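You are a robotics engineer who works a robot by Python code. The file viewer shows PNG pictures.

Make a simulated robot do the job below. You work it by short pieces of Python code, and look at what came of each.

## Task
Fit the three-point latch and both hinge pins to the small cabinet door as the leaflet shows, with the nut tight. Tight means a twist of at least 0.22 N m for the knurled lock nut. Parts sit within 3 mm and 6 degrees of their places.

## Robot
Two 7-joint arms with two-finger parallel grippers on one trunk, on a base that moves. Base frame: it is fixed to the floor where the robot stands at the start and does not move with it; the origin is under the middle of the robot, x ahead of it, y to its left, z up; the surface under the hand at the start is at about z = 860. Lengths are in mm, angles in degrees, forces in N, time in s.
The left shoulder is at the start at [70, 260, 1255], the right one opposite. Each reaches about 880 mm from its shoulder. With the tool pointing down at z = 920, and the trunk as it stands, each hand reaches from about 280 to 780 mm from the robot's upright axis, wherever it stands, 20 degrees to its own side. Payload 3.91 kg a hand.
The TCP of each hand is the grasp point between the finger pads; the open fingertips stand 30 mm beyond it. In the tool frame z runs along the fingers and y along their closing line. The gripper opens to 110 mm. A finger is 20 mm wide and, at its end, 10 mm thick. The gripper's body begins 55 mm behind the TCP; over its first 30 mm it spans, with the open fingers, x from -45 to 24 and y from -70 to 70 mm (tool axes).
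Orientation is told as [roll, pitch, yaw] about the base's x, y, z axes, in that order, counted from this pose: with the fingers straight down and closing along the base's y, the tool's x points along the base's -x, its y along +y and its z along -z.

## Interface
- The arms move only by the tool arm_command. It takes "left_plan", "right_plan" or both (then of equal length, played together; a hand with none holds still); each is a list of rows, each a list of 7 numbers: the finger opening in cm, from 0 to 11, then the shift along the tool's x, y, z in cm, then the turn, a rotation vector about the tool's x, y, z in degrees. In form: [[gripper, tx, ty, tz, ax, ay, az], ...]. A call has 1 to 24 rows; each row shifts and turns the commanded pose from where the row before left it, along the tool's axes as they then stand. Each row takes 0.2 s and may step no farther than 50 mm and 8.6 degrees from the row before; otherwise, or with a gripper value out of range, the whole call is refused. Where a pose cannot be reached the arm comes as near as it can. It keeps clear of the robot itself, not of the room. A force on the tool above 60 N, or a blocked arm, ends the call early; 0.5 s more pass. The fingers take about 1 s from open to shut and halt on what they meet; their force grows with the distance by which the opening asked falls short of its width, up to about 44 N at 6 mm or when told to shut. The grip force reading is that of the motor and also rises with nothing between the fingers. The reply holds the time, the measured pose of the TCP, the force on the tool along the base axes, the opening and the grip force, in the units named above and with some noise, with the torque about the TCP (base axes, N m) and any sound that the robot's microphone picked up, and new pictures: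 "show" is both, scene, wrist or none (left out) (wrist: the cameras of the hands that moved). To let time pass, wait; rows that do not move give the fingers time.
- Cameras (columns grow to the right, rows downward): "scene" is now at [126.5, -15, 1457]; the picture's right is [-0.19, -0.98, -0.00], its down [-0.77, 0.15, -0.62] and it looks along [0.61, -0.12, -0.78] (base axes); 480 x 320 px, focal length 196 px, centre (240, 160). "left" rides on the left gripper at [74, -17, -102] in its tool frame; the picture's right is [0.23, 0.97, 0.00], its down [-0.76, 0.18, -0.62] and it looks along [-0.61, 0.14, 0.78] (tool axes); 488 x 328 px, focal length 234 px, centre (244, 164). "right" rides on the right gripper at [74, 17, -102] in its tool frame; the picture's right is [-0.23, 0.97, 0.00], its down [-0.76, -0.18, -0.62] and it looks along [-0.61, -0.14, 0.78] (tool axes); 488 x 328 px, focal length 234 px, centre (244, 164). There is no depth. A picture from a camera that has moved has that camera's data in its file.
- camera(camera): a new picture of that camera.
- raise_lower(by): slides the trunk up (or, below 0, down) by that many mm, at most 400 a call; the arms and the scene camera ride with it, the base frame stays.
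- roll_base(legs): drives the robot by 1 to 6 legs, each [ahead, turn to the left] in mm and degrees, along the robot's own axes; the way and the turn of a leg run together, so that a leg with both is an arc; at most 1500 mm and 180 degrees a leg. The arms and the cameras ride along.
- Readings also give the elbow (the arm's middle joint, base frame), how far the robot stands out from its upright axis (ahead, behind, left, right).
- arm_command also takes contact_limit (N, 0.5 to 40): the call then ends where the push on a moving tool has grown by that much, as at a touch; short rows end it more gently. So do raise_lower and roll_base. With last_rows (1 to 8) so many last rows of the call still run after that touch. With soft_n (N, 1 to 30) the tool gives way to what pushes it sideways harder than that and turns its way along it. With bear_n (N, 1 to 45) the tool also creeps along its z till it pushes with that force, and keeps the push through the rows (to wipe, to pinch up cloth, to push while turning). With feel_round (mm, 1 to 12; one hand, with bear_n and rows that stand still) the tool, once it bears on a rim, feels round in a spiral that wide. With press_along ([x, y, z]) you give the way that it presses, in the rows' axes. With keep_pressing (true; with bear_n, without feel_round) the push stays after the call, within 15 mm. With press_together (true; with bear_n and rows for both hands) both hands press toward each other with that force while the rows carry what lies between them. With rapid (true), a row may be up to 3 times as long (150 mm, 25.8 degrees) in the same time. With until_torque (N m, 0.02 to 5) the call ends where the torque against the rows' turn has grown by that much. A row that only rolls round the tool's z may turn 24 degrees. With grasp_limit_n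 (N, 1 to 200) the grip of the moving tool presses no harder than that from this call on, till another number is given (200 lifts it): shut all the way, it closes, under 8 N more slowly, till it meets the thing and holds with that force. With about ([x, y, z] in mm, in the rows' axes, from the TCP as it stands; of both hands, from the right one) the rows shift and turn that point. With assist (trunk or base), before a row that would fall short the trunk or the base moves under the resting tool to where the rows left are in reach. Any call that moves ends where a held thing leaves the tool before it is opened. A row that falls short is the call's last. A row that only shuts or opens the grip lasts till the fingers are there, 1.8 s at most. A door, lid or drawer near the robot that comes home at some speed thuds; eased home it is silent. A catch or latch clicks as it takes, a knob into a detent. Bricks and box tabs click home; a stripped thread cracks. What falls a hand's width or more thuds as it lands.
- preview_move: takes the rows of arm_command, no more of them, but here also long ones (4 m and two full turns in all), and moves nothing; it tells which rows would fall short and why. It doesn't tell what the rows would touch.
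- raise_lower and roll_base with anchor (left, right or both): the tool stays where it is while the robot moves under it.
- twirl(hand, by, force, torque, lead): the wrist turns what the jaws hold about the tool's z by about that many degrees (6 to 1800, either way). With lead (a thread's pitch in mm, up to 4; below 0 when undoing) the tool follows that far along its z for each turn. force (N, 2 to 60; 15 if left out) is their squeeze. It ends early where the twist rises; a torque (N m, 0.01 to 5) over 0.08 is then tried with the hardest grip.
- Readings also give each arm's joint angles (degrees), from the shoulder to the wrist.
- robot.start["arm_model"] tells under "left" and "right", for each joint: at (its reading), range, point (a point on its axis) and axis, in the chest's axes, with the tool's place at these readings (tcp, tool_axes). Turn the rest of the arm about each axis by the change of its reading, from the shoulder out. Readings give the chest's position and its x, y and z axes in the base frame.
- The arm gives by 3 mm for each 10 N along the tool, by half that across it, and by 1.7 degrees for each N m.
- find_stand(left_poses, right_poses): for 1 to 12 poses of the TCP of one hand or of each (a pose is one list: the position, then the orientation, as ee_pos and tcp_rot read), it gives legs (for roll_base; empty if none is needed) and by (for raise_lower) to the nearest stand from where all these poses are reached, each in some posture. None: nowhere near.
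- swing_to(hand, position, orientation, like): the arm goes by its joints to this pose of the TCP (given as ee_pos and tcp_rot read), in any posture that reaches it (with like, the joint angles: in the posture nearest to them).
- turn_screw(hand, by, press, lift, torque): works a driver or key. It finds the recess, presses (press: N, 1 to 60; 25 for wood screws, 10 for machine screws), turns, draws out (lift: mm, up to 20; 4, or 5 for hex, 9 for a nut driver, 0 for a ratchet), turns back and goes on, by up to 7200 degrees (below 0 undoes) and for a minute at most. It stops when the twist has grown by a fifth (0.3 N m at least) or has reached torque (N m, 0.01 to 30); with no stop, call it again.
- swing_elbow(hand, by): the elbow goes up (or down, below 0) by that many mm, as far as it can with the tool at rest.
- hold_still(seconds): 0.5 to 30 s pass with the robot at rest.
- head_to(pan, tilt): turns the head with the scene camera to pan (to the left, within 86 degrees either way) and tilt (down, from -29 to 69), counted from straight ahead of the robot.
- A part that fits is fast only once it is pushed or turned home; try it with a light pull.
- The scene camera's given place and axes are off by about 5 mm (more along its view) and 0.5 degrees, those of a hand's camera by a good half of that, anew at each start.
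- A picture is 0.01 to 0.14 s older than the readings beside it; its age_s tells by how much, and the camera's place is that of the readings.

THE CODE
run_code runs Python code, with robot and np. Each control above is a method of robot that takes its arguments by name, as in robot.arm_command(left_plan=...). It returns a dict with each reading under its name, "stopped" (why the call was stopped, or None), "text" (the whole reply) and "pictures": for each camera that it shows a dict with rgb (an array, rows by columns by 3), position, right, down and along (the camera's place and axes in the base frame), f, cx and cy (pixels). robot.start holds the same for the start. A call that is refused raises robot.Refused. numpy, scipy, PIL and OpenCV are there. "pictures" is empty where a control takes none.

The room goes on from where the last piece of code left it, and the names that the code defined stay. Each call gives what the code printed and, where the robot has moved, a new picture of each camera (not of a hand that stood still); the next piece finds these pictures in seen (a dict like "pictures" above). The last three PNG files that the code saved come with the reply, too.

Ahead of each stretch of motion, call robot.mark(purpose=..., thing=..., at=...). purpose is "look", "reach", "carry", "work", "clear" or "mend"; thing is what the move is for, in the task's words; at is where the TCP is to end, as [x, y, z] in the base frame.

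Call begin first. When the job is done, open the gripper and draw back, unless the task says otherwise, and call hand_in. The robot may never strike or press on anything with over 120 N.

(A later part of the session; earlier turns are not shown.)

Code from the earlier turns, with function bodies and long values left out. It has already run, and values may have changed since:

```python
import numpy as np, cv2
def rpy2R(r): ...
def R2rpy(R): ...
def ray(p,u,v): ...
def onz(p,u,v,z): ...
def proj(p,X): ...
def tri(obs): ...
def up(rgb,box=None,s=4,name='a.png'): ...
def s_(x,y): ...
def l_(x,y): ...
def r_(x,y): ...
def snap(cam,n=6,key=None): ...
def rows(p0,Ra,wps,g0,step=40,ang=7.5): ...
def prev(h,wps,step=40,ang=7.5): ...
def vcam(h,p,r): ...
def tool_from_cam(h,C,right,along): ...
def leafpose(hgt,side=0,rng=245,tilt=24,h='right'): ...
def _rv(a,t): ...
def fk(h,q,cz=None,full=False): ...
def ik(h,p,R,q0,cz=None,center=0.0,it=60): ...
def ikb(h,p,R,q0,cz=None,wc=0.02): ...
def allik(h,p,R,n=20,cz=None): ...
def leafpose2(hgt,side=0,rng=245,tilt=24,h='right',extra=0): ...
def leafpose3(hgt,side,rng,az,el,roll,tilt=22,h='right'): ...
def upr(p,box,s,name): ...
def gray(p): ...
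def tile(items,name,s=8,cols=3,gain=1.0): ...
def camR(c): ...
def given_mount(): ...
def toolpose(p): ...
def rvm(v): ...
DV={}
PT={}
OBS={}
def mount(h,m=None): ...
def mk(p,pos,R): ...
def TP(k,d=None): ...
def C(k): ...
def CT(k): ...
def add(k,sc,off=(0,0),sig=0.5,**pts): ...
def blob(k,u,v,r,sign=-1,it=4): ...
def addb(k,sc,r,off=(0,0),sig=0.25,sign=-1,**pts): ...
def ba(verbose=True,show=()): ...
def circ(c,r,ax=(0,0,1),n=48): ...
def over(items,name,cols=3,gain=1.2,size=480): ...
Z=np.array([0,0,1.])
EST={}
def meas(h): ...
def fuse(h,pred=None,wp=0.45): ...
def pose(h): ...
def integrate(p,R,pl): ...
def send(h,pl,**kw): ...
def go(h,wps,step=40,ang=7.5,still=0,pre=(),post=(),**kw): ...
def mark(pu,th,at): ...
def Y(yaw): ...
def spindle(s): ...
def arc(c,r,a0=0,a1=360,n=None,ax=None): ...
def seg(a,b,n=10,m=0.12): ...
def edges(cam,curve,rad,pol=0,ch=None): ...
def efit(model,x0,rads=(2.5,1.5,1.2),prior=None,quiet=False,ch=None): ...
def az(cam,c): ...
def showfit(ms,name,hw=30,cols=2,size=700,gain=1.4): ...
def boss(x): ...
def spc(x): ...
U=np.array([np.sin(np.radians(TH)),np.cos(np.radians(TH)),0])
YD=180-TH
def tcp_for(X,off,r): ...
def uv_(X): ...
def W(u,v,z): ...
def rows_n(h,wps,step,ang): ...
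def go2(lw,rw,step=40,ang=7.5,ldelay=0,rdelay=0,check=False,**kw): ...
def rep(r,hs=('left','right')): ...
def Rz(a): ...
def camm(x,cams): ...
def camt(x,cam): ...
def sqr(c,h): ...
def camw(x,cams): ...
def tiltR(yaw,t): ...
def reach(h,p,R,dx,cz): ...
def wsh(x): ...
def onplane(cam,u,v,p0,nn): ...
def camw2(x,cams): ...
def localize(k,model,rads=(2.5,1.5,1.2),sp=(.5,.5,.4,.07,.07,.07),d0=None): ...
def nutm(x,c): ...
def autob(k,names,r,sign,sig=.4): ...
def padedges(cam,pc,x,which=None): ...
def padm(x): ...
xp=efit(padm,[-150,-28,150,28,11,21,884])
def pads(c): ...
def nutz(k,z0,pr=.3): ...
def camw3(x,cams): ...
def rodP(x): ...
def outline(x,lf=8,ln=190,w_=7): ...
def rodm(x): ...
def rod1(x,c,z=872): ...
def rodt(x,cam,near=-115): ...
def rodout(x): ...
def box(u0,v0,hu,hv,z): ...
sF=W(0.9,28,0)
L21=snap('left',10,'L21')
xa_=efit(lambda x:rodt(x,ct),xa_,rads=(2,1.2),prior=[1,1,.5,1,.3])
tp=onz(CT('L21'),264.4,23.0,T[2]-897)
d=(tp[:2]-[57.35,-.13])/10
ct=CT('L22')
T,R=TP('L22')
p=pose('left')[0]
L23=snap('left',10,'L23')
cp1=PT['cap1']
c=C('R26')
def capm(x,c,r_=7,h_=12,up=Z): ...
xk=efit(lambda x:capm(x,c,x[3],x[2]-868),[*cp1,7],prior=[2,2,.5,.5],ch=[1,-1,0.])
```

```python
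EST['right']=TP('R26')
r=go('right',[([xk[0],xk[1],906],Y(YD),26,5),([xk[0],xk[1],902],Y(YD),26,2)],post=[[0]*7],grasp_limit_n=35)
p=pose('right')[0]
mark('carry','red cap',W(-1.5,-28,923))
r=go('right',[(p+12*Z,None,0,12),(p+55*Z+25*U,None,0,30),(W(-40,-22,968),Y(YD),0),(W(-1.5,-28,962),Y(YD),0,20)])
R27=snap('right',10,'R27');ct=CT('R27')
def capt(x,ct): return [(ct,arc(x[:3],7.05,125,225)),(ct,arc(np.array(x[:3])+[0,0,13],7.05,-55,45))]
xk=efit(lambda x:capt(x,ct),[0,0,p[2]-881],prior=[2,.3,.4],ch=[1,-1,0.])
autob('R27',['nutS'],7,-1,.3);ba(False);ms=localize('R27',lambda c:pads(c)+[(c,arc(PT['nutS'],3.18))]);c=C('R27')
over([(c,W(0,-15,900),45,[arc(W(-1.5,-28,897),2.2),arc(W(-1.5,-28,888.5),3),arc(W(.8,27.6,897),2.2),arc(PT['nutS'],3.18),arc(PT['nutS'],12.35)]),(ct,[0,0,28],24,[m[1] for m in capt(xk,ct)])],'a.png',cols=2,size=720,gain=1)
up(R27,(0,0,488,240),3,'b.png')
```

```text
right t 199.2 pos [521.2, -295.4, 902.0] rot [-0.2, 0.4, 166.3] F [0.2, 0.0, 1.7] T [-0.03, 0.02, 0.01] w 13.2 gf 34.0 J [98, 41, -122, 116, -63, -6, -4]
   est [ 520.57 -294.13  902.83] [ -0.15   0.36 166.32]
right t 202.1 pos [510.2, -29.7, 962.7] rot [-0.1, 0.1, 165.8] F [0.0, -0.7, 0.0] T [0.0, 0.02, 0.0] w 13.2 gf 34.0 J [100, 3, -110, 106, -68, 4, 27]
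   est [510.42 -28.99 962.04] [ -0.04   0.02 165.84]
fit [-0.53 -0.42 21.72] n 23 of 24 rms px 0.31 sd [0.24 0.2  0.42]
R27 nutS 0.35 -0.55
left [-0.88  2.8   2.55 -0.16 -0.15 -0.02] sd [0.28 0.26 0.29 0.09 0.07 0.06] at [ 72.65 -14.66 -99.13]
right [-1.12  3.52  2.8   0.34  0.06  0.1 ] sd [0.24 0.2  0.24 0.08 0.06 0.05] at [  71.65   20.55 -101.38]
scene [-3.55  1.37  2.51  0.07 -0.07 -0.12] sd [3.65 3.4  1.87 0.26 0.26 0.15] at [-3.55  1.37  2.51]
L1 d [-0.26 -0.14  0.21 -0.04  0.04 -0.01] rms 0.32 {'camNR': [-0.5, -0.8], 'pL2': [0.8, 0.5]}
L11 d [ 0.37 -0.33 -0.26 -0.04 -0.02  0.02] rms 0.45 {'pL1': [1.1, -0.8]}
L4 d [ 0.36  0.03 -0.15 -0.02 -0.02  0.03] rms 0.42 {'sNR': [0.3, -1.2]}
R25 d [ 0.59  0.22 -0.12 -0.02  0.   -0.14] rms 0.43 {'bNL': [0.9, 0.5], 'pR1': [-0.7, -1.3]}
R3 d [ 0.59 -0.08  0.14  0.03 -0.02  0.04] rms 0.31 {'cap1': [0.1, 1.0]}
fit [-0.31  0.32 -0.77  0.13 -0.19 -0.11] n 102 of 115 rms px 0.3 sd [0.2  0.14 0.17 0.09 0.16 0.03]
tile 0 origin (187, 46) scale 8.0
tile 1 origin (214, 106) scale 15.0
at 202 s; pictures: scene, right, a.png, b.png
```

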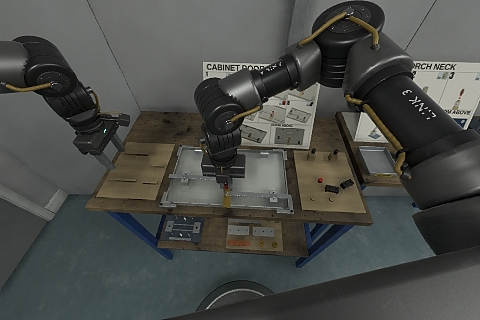

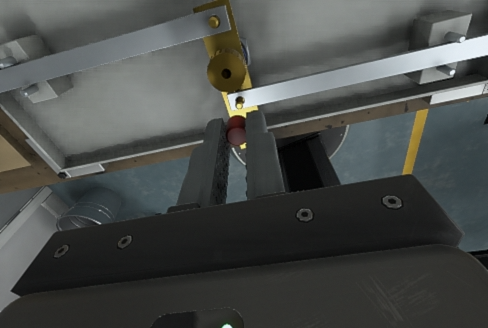

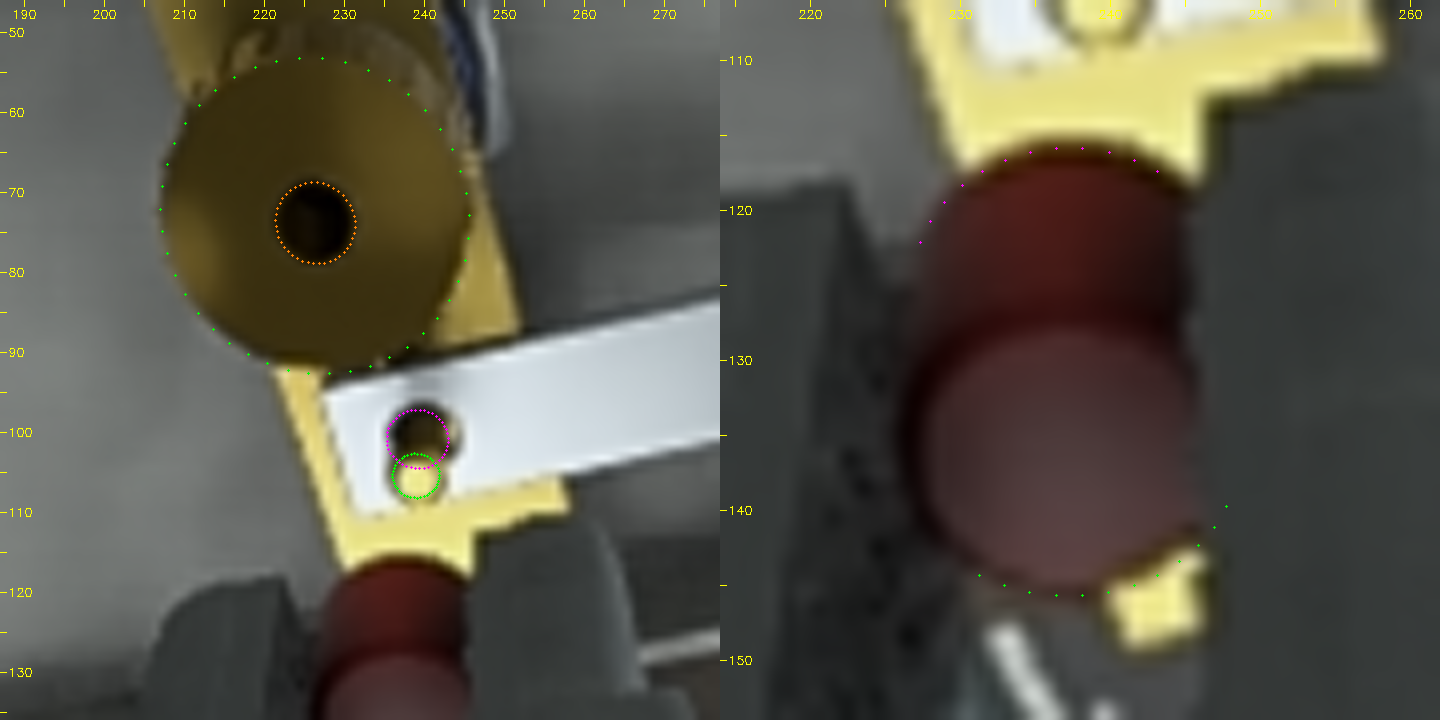

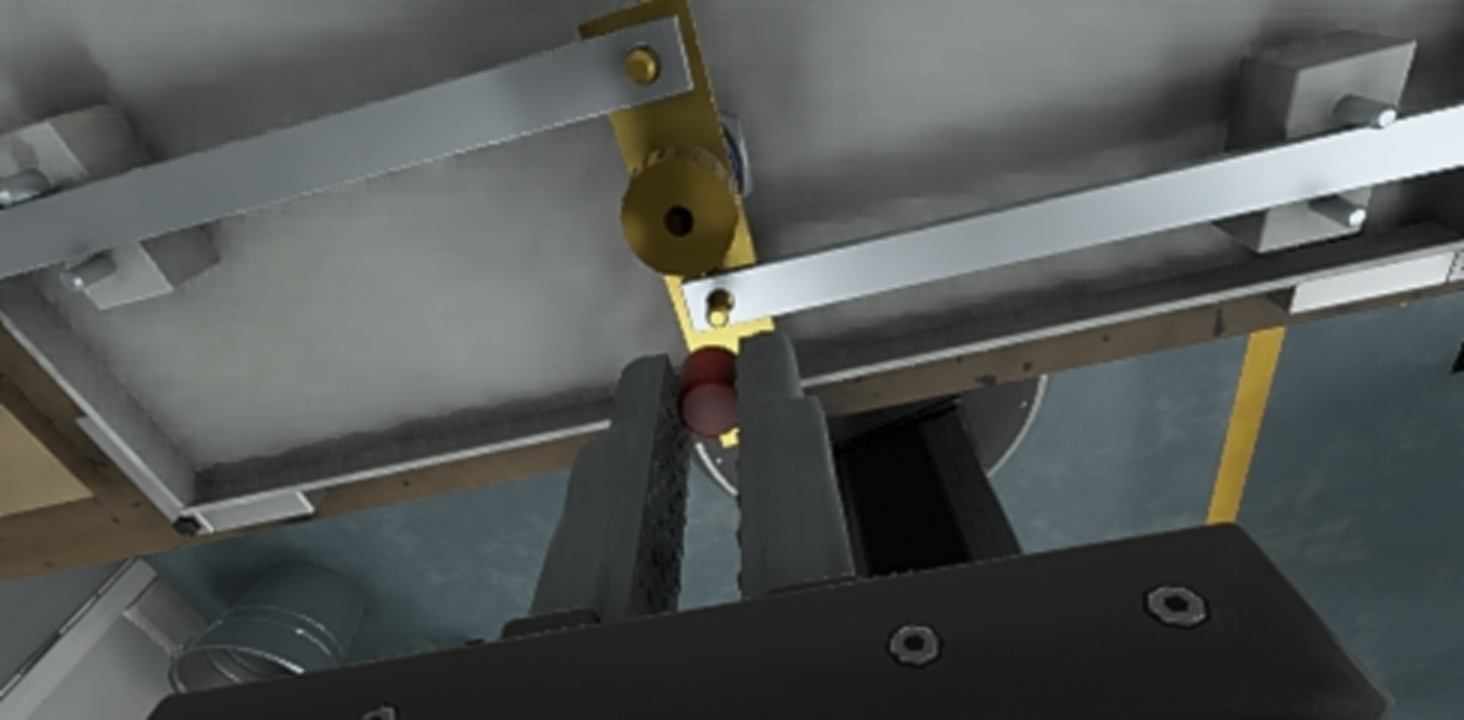

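```python
add('R27',8,(187,46),sig=.3,sN2=(417,480));add('R27',3,sF2=(640,70));add('L21',3,sN2=(1116,138));add('L21',1,sF2=(264.4,23.0));add('L15',1,sN2=(264.6,27));add('L17',3,sF2=(1001,168))
addb('R27',3,3.8,sign=1,sig=.4,tR1=(1386,118),tR2=(1356,217));autob('R27',['sNL'],4.5,-1)
ba(False)
for k in ('nutS','sN2','sF2','tR1','tR2'): print(k,uv_(PT[k]))
EST['right']=TP('R27');print(DV['R27'])
def lmk(k):
    c=C(k);a=az(c,PT['nutS'])
    x=efit(lambda x:[(c,arc([x[0],x[1],909],x[2])),(c,arc([x[0],x[1],909],x[3],a+70,a+150)),(c,arc([x[0],x[1],909],x[3],a+210,a+290))],[*PT['nutS'][:2],3.18,12.35]);return x
xl=lmk('R27');sN=onz(C('R27'),*OBS[('R27','sN2')][:2],PT['sN2'][2]);print(uv_(sN))
def nutl(c):
    a=az(c,PT['nutS']);o=[xl[0],xl[1],909];return [(c,arc(o,xl[2])),(c,arc(o,xl[3],a+70,a+130)),(c,arc(o,xl[3],a+230,a+290))]
offk=[-.35,-.25,34.7];RK=Y(YD)
r=go('right',[(tcp_for(sN+10*Z,offk,RK),RK,0,8),(tcp_for(sN+3*Z,offk,RK),RK,0,3.5)])
R28=snap('right',10,'R28');ms=localize('R28',nutl)
T,R=TP('R28');tip=R.T@(sN-T);print(tip)
over([(C('R28'),W(0,-12,905),50,[m[1] for m in ms])],'a.png',cols=1,size=720,gain=1.3)
```

```text
blob moved R27 tR1 1.1 1.3
R27 sNL -0.11 -0.57
left [-0.85  2.76  2.51 -0.16 -0.14 -0.01] sd [0.27 0.25 0.28 0.09 0.07 0.06] at [ 72.68 -14.7  -99.17]
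right [-1.11  3.56  2.84  0.33  0.05  0.09] sd [0.24 0.19 0.24 0.08 0.06 0.04] at [  71.66   20.6  -101.34]
scene [-3.44  1.39  2.51  0.07 -0.08 -0.12] sd [3.64 3.4  1.87 0.26 0.26 0.15] at [-3.44  1.39  2.51]
L1 d [-0.25 -0.13  0.21 -0.04  0.04 -0.01] rms 0.32 {'camNR': [-0.5, -0.8], 'pL2': [0.8, 0.5]}
L11 d [ 0.38 -0.33 -0.27 -0.04 -0.03  0.02] rms 0.45 {'pL1': [1.1, -0.8]}
L4 d [ 0.37 -0.03 -0.09 -0.03 -0.02  0.04] rms 0.43 {'sNR': [0.2, -1.2]}
R24 d [ 0.04  0.33  0.15  0.02 -0.01  0.01] rms 0.46 {'sF2': [-0.4, 0.8]}
R25 d [ 0.61  0.21 -0.12 -0.02  0.   -0.14] rms 0.43 {'bNL': [1.0, 0.5], 'pR1': [-0.7, -1.2]}
R3 d [ 0.62 -0.08  0.13  0.02 -0.02  0.04] rms 0.31 {'cap1': [0.1, 1.0]}
nutS [ -0.35  -0.25 908.9 ]
sN2 [ -1.77 -27.98 898.67]
sF2 [  0.76  27.47 897.48]
tR1 [-150.36  -17.5   897.03]
tR2 [-150.49  -38.57  897.23]
[-0.13  0.37 -0.15  0.05 -0.   -0.02]
fit [537.63 -34.54   3.11  12.37] n 62 of 65 rms px 0.17 sd [0.06 0.07 0.05 0.1 ]
[ -1.68 -27.96 898.67]
right t 203.4 pos [511.8, -28.7, 934.9] rot [-0.1, 0.1, 165.8] F [-0.4, 0.2, 0.5] T [-0.02, 0.04, 0.0] w 13.2 gf 34.5 J [97, 2, -112, 105, -67, 2, 26]
   est [511.73 -28.27 935.02] [ -0.09   0.09 165.74]
fit [-0.8  -0.22  0.04 -0.    0.   -0.  ] n 58 of 59 rms px 0.16 sd [0.12 0.12 0.36 0.07 0.07 0.07]
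[-0.4   0.74 36.38]
tile 0 origin (180, 56) scale 7.2
at 203 s; pictures: scene, right, a.png
```

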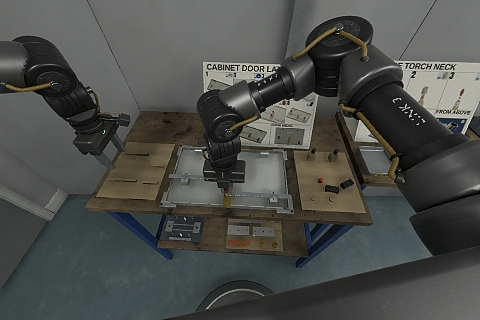

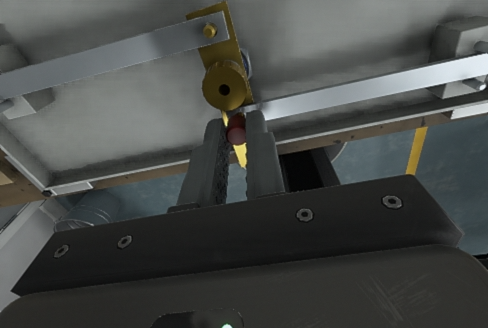

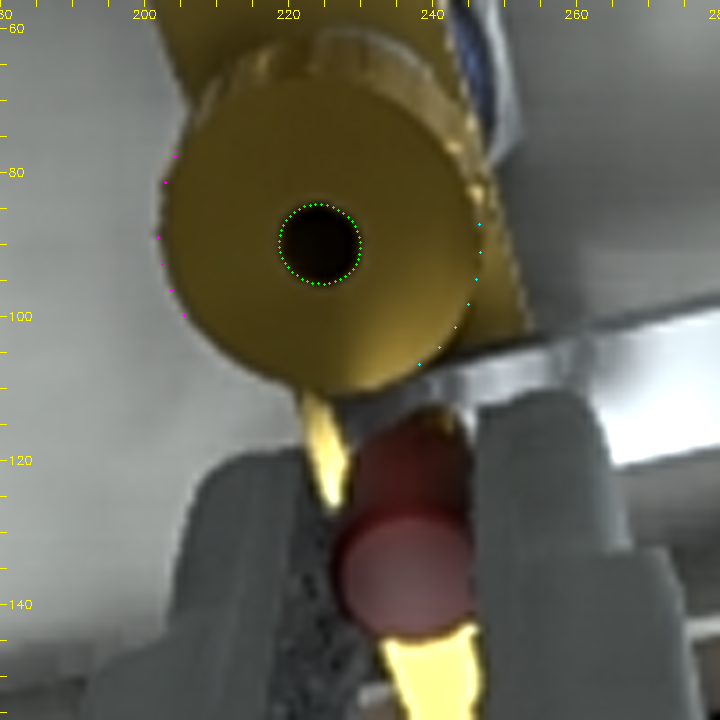

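```python
d=(tip[:2]-offk[:2])/10
r=send('right',[[0,d[0],d[1],.03,0,0,0]]+[[0,0,0,.1,0,0,0]]*14,contact_limit=4)
R29=snap('right',10,'R29');ms=localize('R29',nutl);T,R=TP('R29');print(T,R.T@(sN-T));ct=CT('R29')
over([(ct,[0,0,28],30,[m[1] for m in capt(xk,ct)])],'a.png',cols=1,size=600,gain=1.5)
```

```text
right t 206.5 pos [510.2, -29.6, 925.1] rot [0.2, -0.4, 165.8] F [0.0, 3.5, 0.4] T [0.1, -0.01, -0.01] w 13.2 gf 34.5 J [96, 2, -112, 104, -67, 1, 25]
  NOTE: stopped in row 13 (right hand): the force on the tool changed by as much as was asked; the commanded pose now lies on the row's line, as far along as the tool got {}
   est [510.88 -29.65 925.38] [  0.17  -0.39 165.83]
fit [-0.46  0.1  -0.09  0.    0.    0.  ] n 58 of 59 rms px 0.18 sd [0.13 0.12 0.37 0.07 0.07 0.07]
[510.41 -29.55 925.29] [ 0.07 -0.55 26.62]
tile 0 origin (208, 100) scale 10.0
at 207 s; pictures: scene, right, a.png
```

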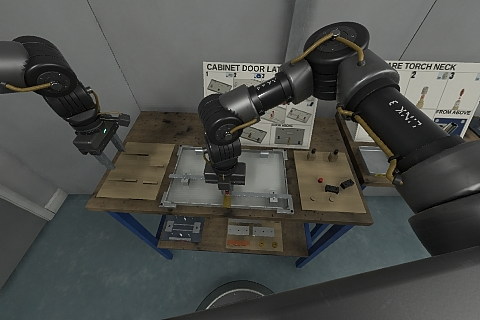

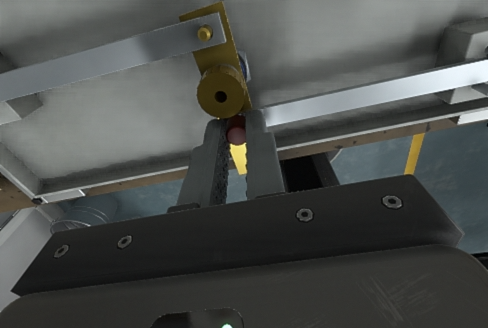

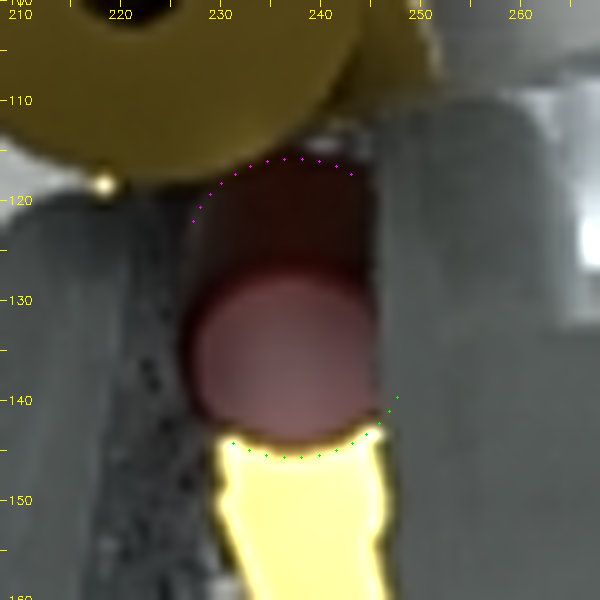

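```python
mark('work','red cap',[T[0],T[1],923])
r=send('right',[[0,0,-.04,.05,0,0,0]]+[[0,0,0,.12,0,0,0]]*11,contact_limit=20)
print([l for l in r['text'].split('\n') if 'sound' in l or 'click' in l])
R30=snap('right',10,'R30');ms=localize('R30',nutl);T,R=TP('R30');print(T,R.T@(sN-T));ct=CT('R30')
xk2=efit(lambda x:capt(x,ct)[:1],xk,prior=[.05,.05,2],ch=[1,-1,0.]);xk1=efit(lambda x:capt(x,CT('R29'))[:1],xk,prior=[.05,.05,2],ch=[1,-1,0.])
over([(ct,[0,0,28],30,[m[1] for m in capt(xk,ct)])],'a.png',cols=1,size=600,gain=1.5)
```

```text
right t 209.0 pos [511.0, -29.0, 925.0] rot [0.2, 0.0, 165.7] F [-2.6, 0.7, 2.4] T [0.01, 0.02, 0.0] w 13.2 gf 34.6 J [96, 2, -112, 104, -67, 1, 25]
  NOTE: stopped in row 10 (right hand): the force on the tool changed by as much as was asked; the commanded pose now lies on the row's line, as far along as the tool got {'heard': 'snap'}
   est [510.9  -28.82 924.4 ] [  0.2   -0.03 165.78]
[]
fit [-0.63 -0.12 -0.3  -0.    0.   -0.  ] n 59 of 59 rms px 0.24 sd [0.18 0.16 0.53 0.07 0.07 0.07]
[510.27 -28.94 924.11] [ 0.2  -0.   25.43]
fit [-0.53 -0.42 22.29] n 11 of 12 rms px 0.37 sd [0.05 0.05 0.25]
fit [-0.53 -0.41 22.34] n 11 of 12 rms px 0.4 sd [0.05 0.05 0.26]
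tile 0 origin (208, 100) scale 10.0
at 209 s; pictures: scene, a.png
```

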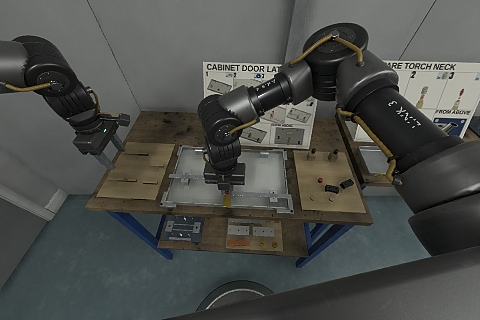

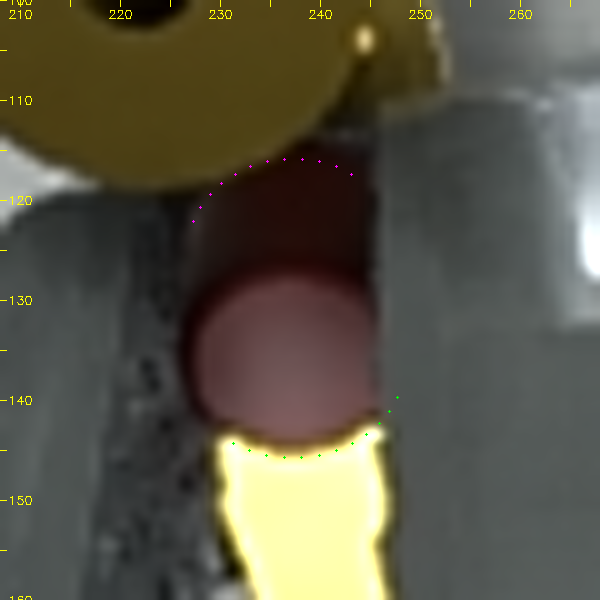

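```python
r=send('right',[[0,0,0,-.1,0,0,0]]*2+[[0]*7]*3)
R31=snap('right',6,'R31');ms=localize('R31',nutl);print(TP('R31')[0], proj(C('R31'),PT['nutS']),proj(C('R30'),PT['nutS']))
```

```text
right t 210.0 pos [511.0, -29.1, 925.0] rot [0.1, 0.0, 165.7] F [-0.3, 3.4, -1.9] T [0.06, -0.06, -0.04] w 13.2 gf 34.4 J [96, 2, -112, 104, -67, 1, 25]
  NOTE: None {'left_mean force': [-0.14, 0.0, 0.17], 'right_mean force': [-0.2, 2.67, -2.25]}
   est [510.92 -28.93 924.42] [  0.1   -0.03 165.77]
fit [-0.68 -0.07 -0.32 -0.    0.   -0.  ] n 58 of 59 rms px 0.19 sd [0.17 0.16 0.51 0.07 0.07 0.07]
[510.24 -29.   924.1 ] [221.45  97.09] [221.54  97.09]
at 210 s; pictures: scene
```

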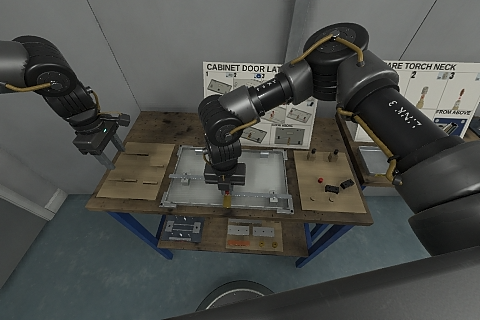

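```python
p=pose('right')[0];cp2=PT['cap2']
mark('clear','red cap',p+45*Z)
r=go('right',[(p+20*Z,None,26,20),(p+45*Z-8*U,None,26)],pre=[[2.6,0,0,0,0,0,0]])
R32=snap('right',10,'R32')
mark('reach','second red cap',[cp2[0],cp2[1],902])
r=go('right',[(cp2+85*Z+30*U,Y(YD),26),(cp2+55*Z,None,26,22),(cp2+34*Z,None,26,7)])
R33=snap('right',10,'R33');c=C('R33')
xk=efit(lambda x:capm(np.r_[x,881],c,7.05,13),cp2[:2],ch=[1,-1,0.]);print(TP('R33')[0])
c32=C('R32');ms=localize('R32',nutl);c32=C('R32')
x32=efit(lambda x:capm(x,c32,7.05,13),[sN[0],sN[1],902],prior=[.3,.3,3],ch=[1,-1,0.])
over([(c32,W(0,-10,900),60,[m[1] for m in capm(x32,c32,7.05,13)]),(c,cp2,30,[m[1] for m in capm(np.r_[xk,881],c,7.05,13)])],'a.png',cols=2,size=700)
```

```text
right t 211.4 pos [508.4, -37.4, 969.7] rot [0.0, 0.2, 165.8] F [1.4, -0.1, -1.0] T [0.03, 0.03, -0.01] w 26.7 gf 0.1 J [101, 4, -109, 108, -70, 5, 27]
   est [508.73 -37.02 969.79] [  0.04   0.03 165.79]
right t 214.4 pos [505.7, -353.5, 914.9] rot [0.1, 0.1, 165.8] F [-0.2, -0.6, -0.1] T [-0.01, 0.02, 0.01] w 26.7 gf 0.1 J [100, 50, -123, 117, -65, -5, -12]
   est [ 505.97 -353.03  914.94] [  0.06   0.02 165.84]
fit [ 506.18 -353.63] n 38 of 38 rms px 0.16 sd [0.09 0.09]
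[ 506.13 -353.26  915.22]
fit [-0.87 -0.36 -0.04 -0.    0.01 -0.  ] n 58 of 59 rms px 0.19 sd [0.13 0.15 0.39 0.07 0.07 0.07]
fit [509.82 -28.62 901.07] n 38 of 38 rms px 0.39 sd [0.51 0.38 1.33]
tile 0 origin (159, 23) scale 5.833
tile 1 origin (207, 96) scale 11.667
at 214 s; pictures: scene, right, a.png
```

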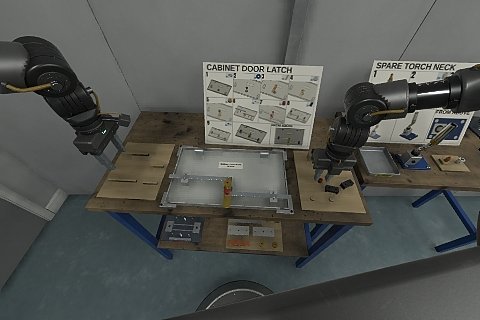

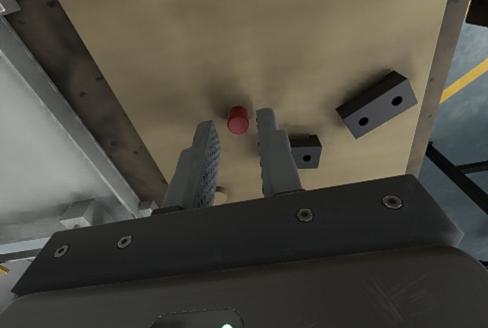

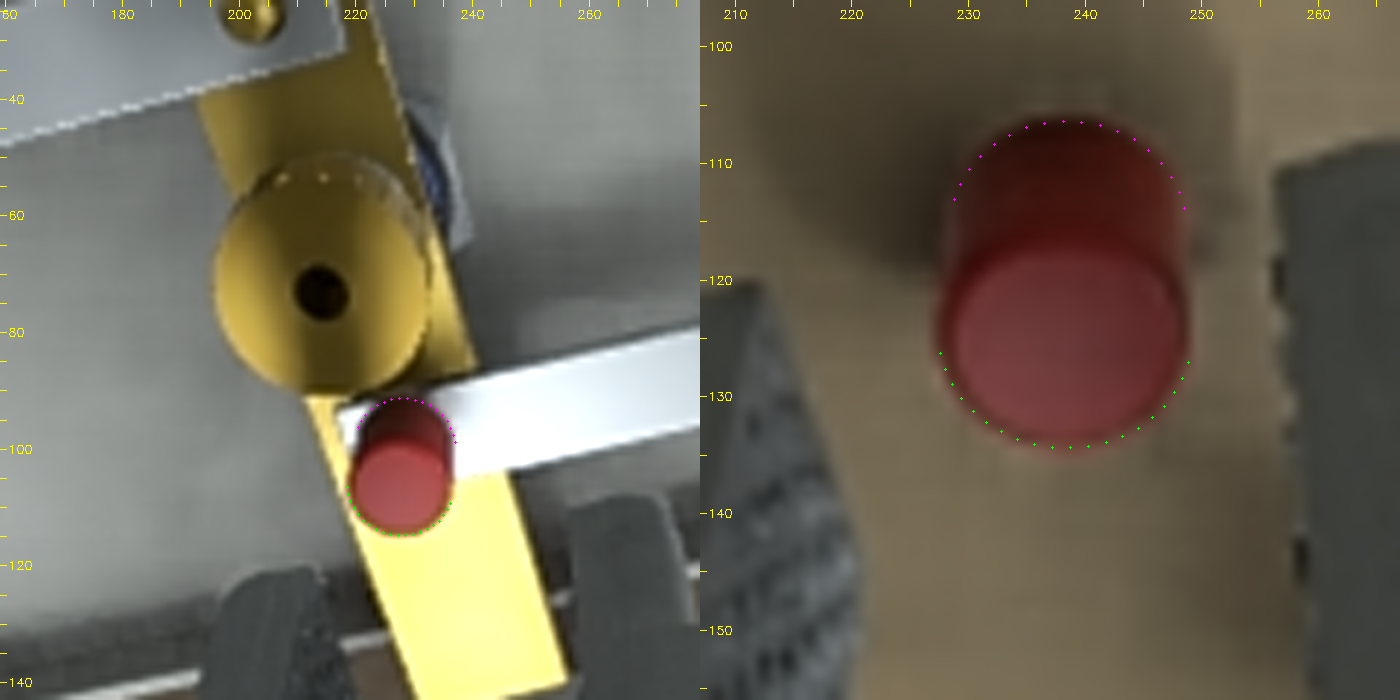

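```python
EST['right']=TP('R33')
r=go('right',[([xk[0],xk[1],906],Y(YD),26,5),([xk[0],xk[1],902.3],Y(YD),26,2)],post=[[0]*7])
p=pose('right')[0]
mark('carry','second red cap',W(.8,27.6,924))
r=go('right',[(p+12*Z,None,0,12),(p+55*Z+25*U,None,0,30),(W(-40,29,966),Y(YD),0),(W(.8,27.6,955),Y(YD),0,20)])
R34=snap('right',10,'R34');ct=CT('R34');c=C('R34')
xk=efit(lambda x:capt(x,ct),[0,0,p[2]-881],prior=[2,.3,.4],ch=[1,-1,0.])
over([(c,W(0,25,900),45,[arc(W(.8,27.6,898),2.2),arc(W(.8,27.6,888.5),3),arc(PT['nutS'],3.18),arc(PT['nutS'],12.35)]),(ct,[0,0,28],24,[m[1] for m in capt(xk,ct)])],'a.png',cols=2,size=720,gain=1.3)
up(R34,(0,0,488,240),3,'b.png')
```

```text
right t 216.5 pos [505.6, -355.8, 903.5] rot [0.1, -0.1, 166.1] F [-0.3, -0.2, 0.1] T [-0.02, -0.01, -0.02] w 13.2 gf 33.0 J [98, 50, -123, 116, -64, -6, -13]
   est [ 506.   -353.99  902.75] [  0.05  -0.06 166.02]
right t 219.5 pos [565.4, -39.4, 955.2] rot [0.2, -0.1, 166.1] F [0.2, 0.3, 0.4] T [0.0, 0.0, -0.01] w 13.2 gf 32.8 J [99, 4, -111, 95, -69, 7, 14]
   est [565.42 -39.9  955.06] [  0.09  -0.07 166.01]
fit [ 0.77  0.03 21.88] n 22 of 24 rms px 0.42 sd [0.27 0.19 0.42]
tile 0 origin (196, 70) scale 8.0
tile 1 origin (214, 106) scale 15.0
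at 220 s; pictures: scene, right, a.png, b.png
```

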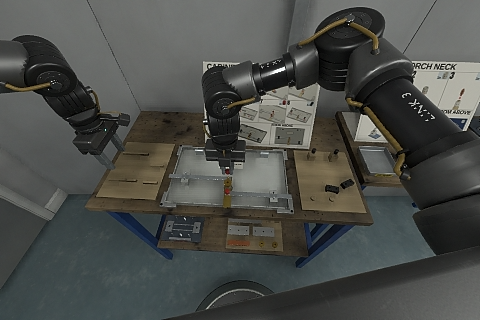

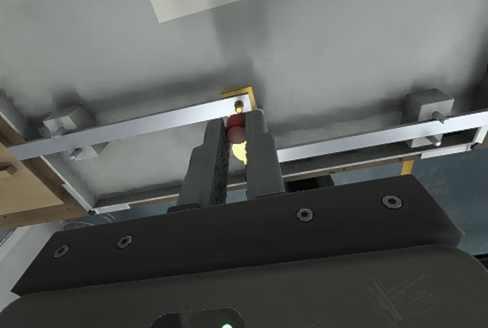

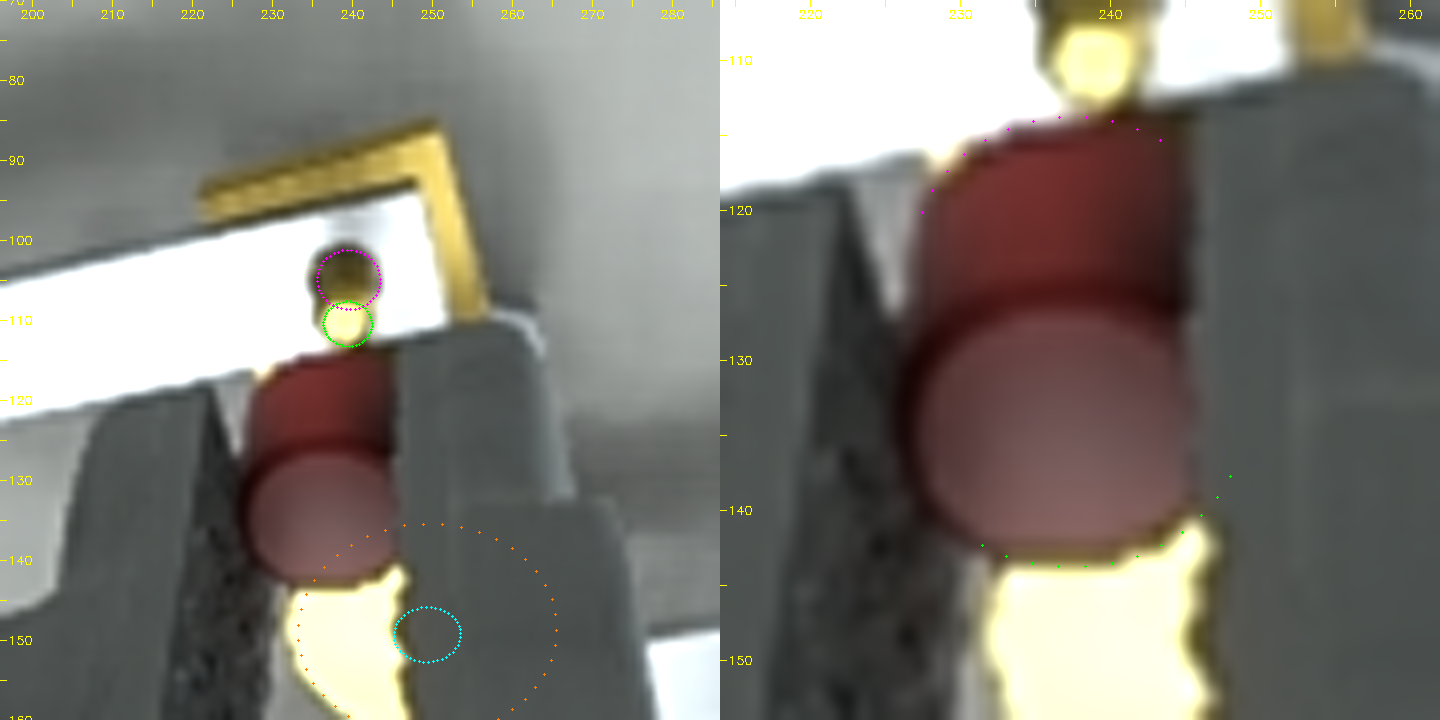

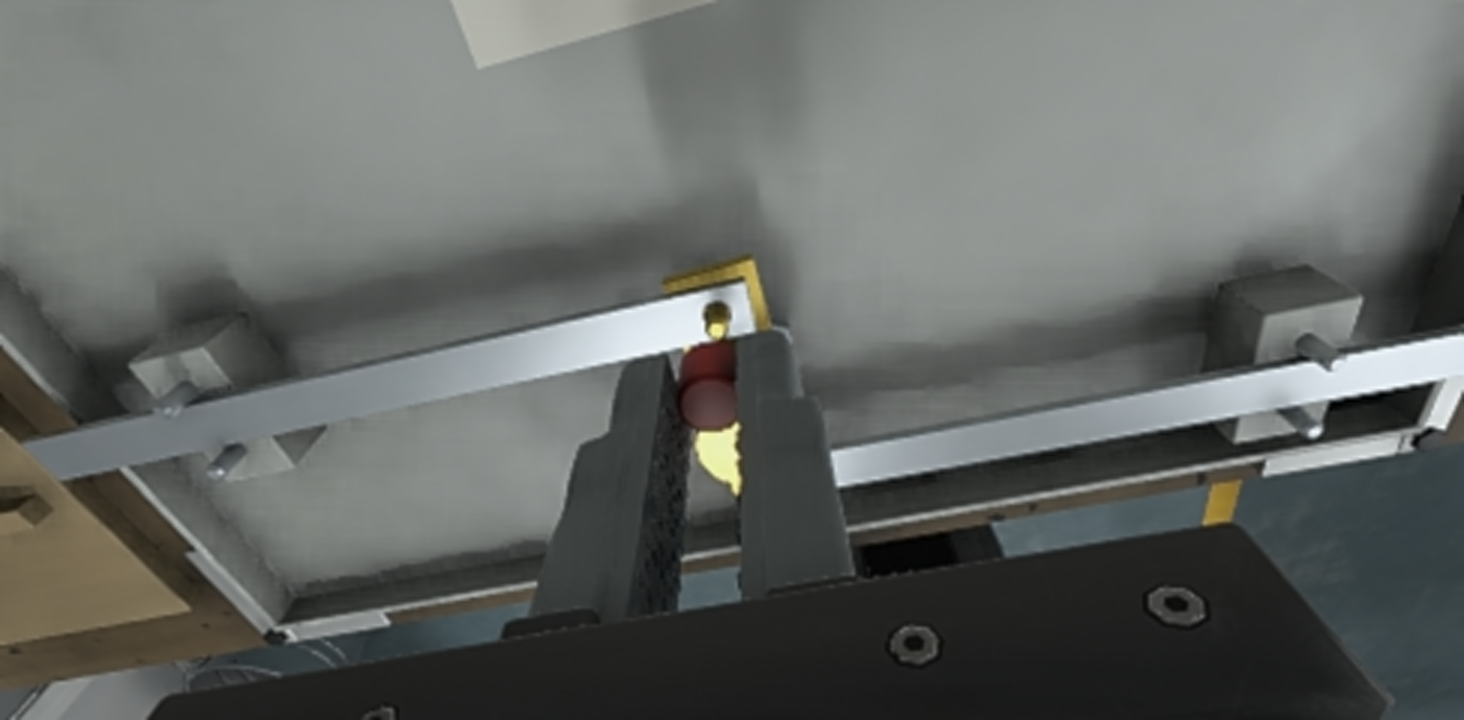

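```python
EST['right']=TP('R34');sFp=onz(c,238.95,110.3,898.3);print(uv_(sFp))
def labm(x,c): return [(c,seg(W(x[0],x[1],862.3),W(x[0],x[1]+12,862.3),10)),(c,seg(W(x[0],x[1],862.3),W(x[0]-45,x[1],862.3),20)),(c,seg(W(15,x[2],888.4),W(60,x[2],888.4),20))]
xlab=efit(lambda x:labm(x,c),[*uv_(onz(c,478/3,68/3,862.3))[:2],34.7],rads=(1.5,1))
offk=[.75,-.15,34.8]
r=go('right',[(tcp_for(sFp+10*Z,offk,RK),RK,0,7),(tcp_for(sFp+3*Z,offk,RK),RK,0,3.5)])
R35=snap('right',10,'R35');ms=localize('R35',lambda c:labm(xlab,c),rads=(2,1))
T,R=TP('R35');tip=R.T@(sFp-T);print(tip)
d=(tip[:2]-offk[:2])/10;assert np.abs(d).max()<.25
r=send('right',[[0,d[0],d[1],.03,0,0,0]]+[[0,0,0,.1,0,0,0]]*15,contact_limit=4)
R36=snap('right',10,'R36');ms=localize('R36',lambda c:labm(xlab,c),rads=(2,1));T,R=TP('R36');print(T,R.T@(sFp-T))
over([(C('R36'),(210,70),80,[m[1] for m in ms])],'a.png',cols=1,size=800,gain=1.2)
```

```text
[  1.11  28.02 898.3 ]
fit [45.04 89.82 34.54] n 50 of 50 rms px 0.11 sd [0.12 0.07 0.09]
right t 220.8 pos [564.8, -40.2, 936.5] rot [0.0, -0.1, 165.6] F [0.2, -0.1, -0.2] T [0.0, -0.02, 0.0] w 13.2 gf 32.7 J [97, 4, -112, 94, -68, 6, 14]
   est [565.   -40.11 936.27] [ -0.01  -0.08 165.71]
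fit [-0.16  0.05 -0.37 -0.    0.01 -0.01] n 50 of 50 rms px 0.12 sd [0.11 0.18 0.29 0.07 0.07 0.07]
[ 0.29 -0.23 37.73]
right t 224.1 pos [563.9, -38.8, 925.4] rot [0.1, -0.1, 165.6] F [-0.3, -0.4, 1.1] T [0.02, 0.01, 0.01] w 13.2 gf 33.2 J [96, 3, -113, 93, -68, 5, 14]
  NOTE: stopped in row 14 (right hand): the force on the tool changed by as much as was asked; the commanded pose now lies on the row's line, as far along as the tool got {}
   est [564.24 -39.31 925.74] [  0.05  -0.13 165.6 ]
fit [ 0.19 -0.33 -0.39 -0.01  0.01 -0.01] n 50 of 50 rms px 0.11 sd [0.1  0.18 0.26 0.07 0.07 0.07]
[564.43 -39.65 925.35] [ 1.08  0.08 27.05]
tile 0 origin (130, -10) scale 5.0
at 224 s; pictures: scene, right, a.png
```

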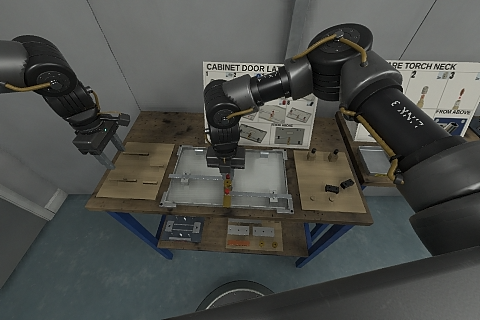

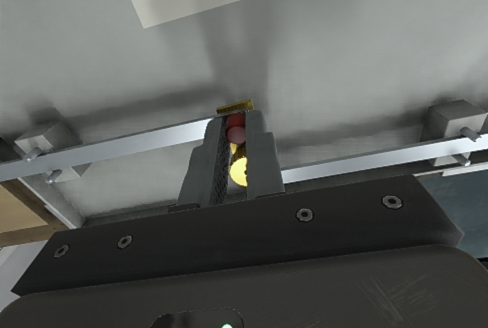

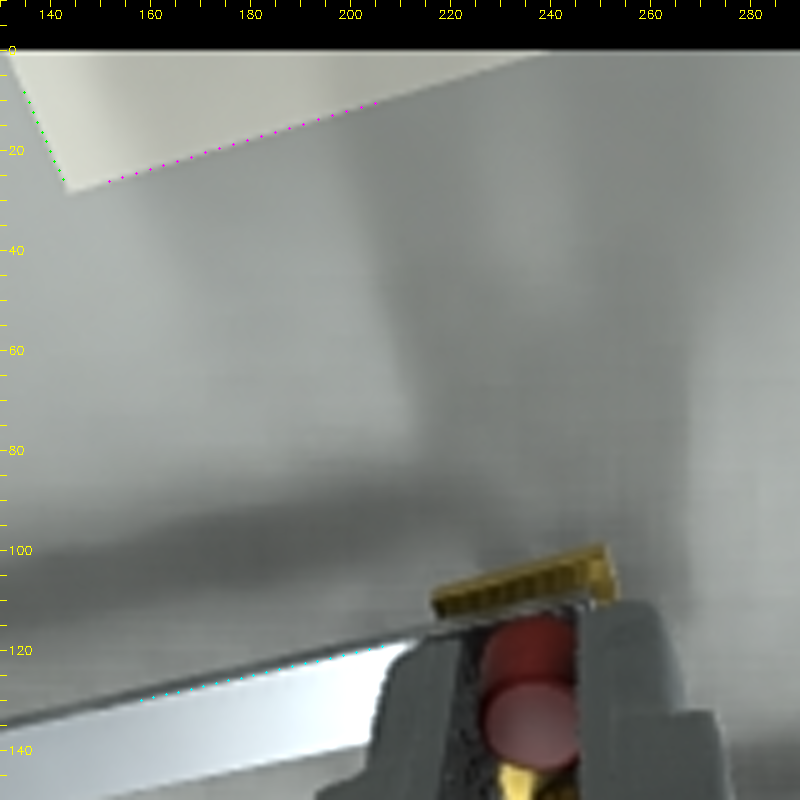

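```python
mark('work','second red cap',[T[0],T[1],924])
r=send('right',[[0,0,0,.12,0,0,0]]*12,contact_limit=20)
R37=snap('right',8,'R37');ms=localize('R37',lambda c:labm(xlab,c),rads=(2,1));print(TP('R37')[0])
r=send('right',[[0,0,0,-.11,0,0,0]]*2+[[0]*7]*3)
R38=snap('right',8,'R38');ms=localize('R38',lambda c:labm(xlab,c),rads=(2,1));print(TP('R38')[0])
for k in ('R36','R37','R38'): print(proj(C(k),W(40,34.5,888.4)),proj(C(k),W(45,90,862)))
```

```text
right t 226.6 pos [565.2, -40.4, 924.8] rot [-0.1, 0.3, 165.5] F [0.7, -0.9, 2.7] T [-0.01, 0.04, 0.03] w 13.2 gf 32.8 J [96, 3, -112, 93, -68, 4, 14]
  NOTE: stopped in row 10 (right hand): the force on the tool changed by as much as was asked; the commanded pose now lies on the row's line, as far along as the tool got {'heard': 'snap'}
   est [564.97 -40.24 924.47] [ -0.05   0.23 165.49]
fit [-0.33  0.31 -0.28  0.    0.01 -0.01] n 50 of 50 rms px 0.11 sd [0.1  0.17 0.25 0.07 0.07 0.07]
[564.64 -39.93 924.2 ]
right t 227.6 pos [565.2, -40.4, 924.9] rot [-0.1, 0.2, 165.5] F [1.3, -0.3, -5.0] T [0.01, -0.05, -0.01] w 13.2 gf 33.0 J [96, 3, -112, 94, -68, 4, 14]
  NOTE: None {'left_mean force': [0.04, 0.42, 0.04], 'right_mean force': [2.01, -0.46, -4.87]}
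   est [564.96 -40.19 924.57] [ -0.04   0.16 165.49]
fit [-0.25  0.25 -0.32  0.    0.01 -0.  ] n 50 of 50 rms px 0.12 sd [0.1  0.18 0.25 0.07 0.07 0.07]
[564.7  -39.94 924.25]
[178.57 125.61] [143.88  28.16]
[178.33 127.16] [143.77  29.77]
[178.35 127.15] [143.73  29.75]
at 228 s; pictures: scene
```

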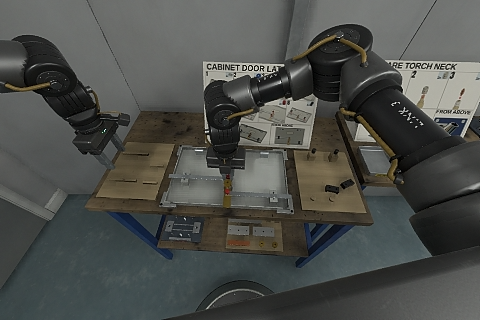

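```python
p=pose('right')[0];gB=(PT['gB1']+PT['gB2'])/2;dB=PT['gB2']-PT['gB1'];yB=np.degrees(np.arctan2(dB[1],dB[0]));print(gB,yB)
mark('clear','second red cap',p+45*Z)
r=go('right',[(p+20*Z,None,26,20),(p+48*Z-12*U,None,32)],pre=[[2.6,0,0,.08,0,0,0]])
R39=snap('right',10,'R39')
mark('reach','rod guide',[gB[0],gB[1],905])
r=go('right',[(gB+85*Z+25*U,Y(yB),32),(gB+55*Z,None,32,20),(gB+35*Z,None,32,7)],ang=8.3)
R40=snap('right',10,'R40');c=C('R40')
def guid(x,c,held=False):
    O=np.array(x[:3]);A=Rz(x[3]);P_=lambda a,b,z=0:O+A@np.array([a,b,z]);hl,hw,hp,hr=x[4:8] if len(x)>4 else GD
    return [(c,arc(P_(hp,0),hr)),(c,arc(P_(-hp,0),hr)),(c,seg(P_(hl,hw),P_(hl,-hw))),(c,seg(P_(-hl,hw),P_(-hl,-hw)))]
xg=efit(lambda x:guid(x,c),[*gB,yB,21,10,10.5,2.9],prior=[2,2,.4,3,1,.01,.3,.5]);GD=xg[4:8];print(TP('R40')[0])
def gout(x):
    O=np.array(x[:3]);A=Rz(x[3]);return np.vstack([seg(O+A@[a*GD[0],b*GD[1],0],O+A@[-b*GD[0],a*GD[1],0],14,0) for a,b in [(1,1),(-1,1),(-1,-1),(1,-1)]])
over([(C('R39'),W(0,10,900),60,[]),(c,gB,50,[m[1] for m in guid(xg,c)]+[gout(xg)])],'a.png',cols=2,size=700,gain=1.4)
```

```text
[ 464.69 -374.78  883.21] 64.53766872922651
right t 230.3 pos [560.3, -51.7, 974.4] rot [-0.1, 0.1, 165.8] F [0.3, -1.2, 0.5] T [0.0, 0.0, -0.01] w 32.4 gf 0.0 J [100, 6, -109, 98, -71, 8, 16]
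   est [560.4  -51.8  973.81] [ -0.04   0.09 165.79]
right t 234.3 pos [463.9, -375.6, 917.8] rot [0.1, 0.1, 64.4] F [-0.4, -0.8, -0.4] T [0.01, 0.01, 0.01] w 32.4 gf 0.0 J [98, 58, -119, 125, -70, -8, 90]
   est [ 464.32 -376.02  916.92] [ 0.08  0.04 64.41]
fit [ 465.49 -376.78  883.18   64.88   19.35   10.     10.41    2.87] n 110 of 110 rms px 0.18 sd [0.16 0.17 0.4  0.29 0.12 0.01 0.07 0.04]
[ 464.32 -376.02  916.92]
tile 0 origin (170, 62) scale 5.833
tile 1 origin (189, 77) scale 7.0
at 234 s; pictures: scene, right, a.png
```

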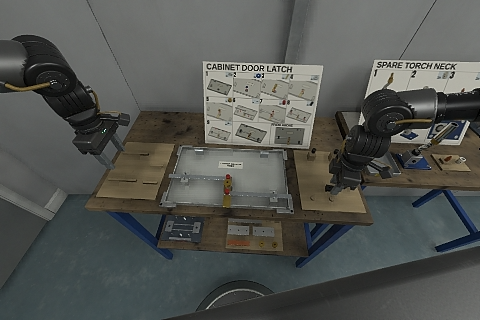

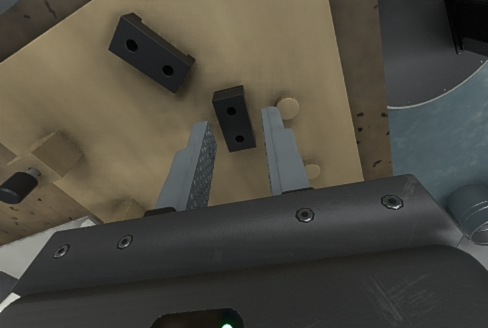

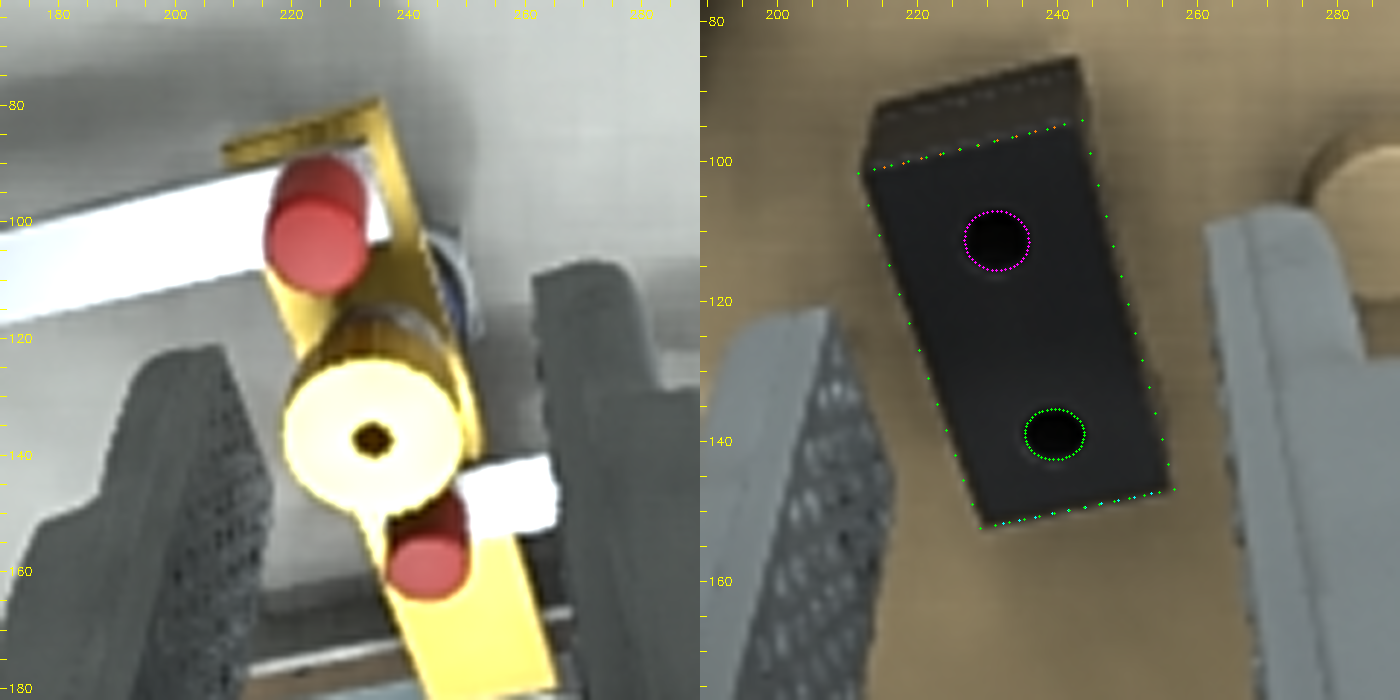

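```python
EST['right']=TP('R40')
r=go('right',[([xg[0],xg[1],909],Y(xg[3]),32,4),([xg[0],xg[1],905.3],None,32,2)],post=[[0]*7],grasp_limit_n=200)
p=pose('right')[0]
mark('carry','rod guide',W(-150,-28,922))
r=go('right',[(p+12*Z,None,0,12),(p+50*Z+25*U,Y(xg[3]+16),0,30),(W(-165,-27,975),Y(YD-8),0),(W(-150.2,-28.1,968),Y(YD),0,9)],ang=8.3)
R41=snap('right',10,'R41');ct=CT('R41');c=C('R41')
GD=np.array([19.5,9.75,10.5,2.9])
xgt=efit(lambda x:guid(x,ct),[0,0,p[2]-883,0],prior=[2,.5,.6,1])
def studs(pc): return [arc(W(pc[0],pc[1]+s*10.5,z),r_) for s in (1,-1) for z,r_ in ((897,1.9),(884,2.5))]
over([(c,W(-150,-28,890),55,studs([-150.2,-28.1])+[box(*xp[:2],*xp[4:])]),(ct,[0,0,24],45,[m[1] for m in guid(xgt,ct)])],'a.png',cols=2,size=720,gain=1.4)
up(R41,(0,0,488,240),3,'b.png')
```

```text
right t 236.2 pos [465.3, -375.4, 906.3] rot [0.1, 0.1, 64.9] F [0.9, -0.3, 0.4] T [0.0, 0.01, 0.01] w 18.7 gf 44.4 J [96, 58, -119, 123, -68, -10, 88]
   est [ 465.55 -376.45  905.77] [ 0.06  0.03 64.89]
right t 239.9 pos [473.6, -172.4, 970.2] rot [-0.3, 0.1, 165.9] F [-0.1, 0.6, 0.3] T [-0.03, -0.02, 0.02] w 18.7 gf 43.6 J [101, 25, -110, 129, -71, -2, 26]
   est [ 473.9  -171.84  969.35] [ -0.35   0.03 165.85]
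fit [-0.97 -0.03 22.67  0.36] n 102 of 110 rms px 0.46 sd [0.26 0.09 0.42 0.32]
tile 0 origin (186, 42) scale 6.545
tile 1 origin (193, 88) scale 8.0
at 240 s; pictures: scene, right, a.png, b.png
```

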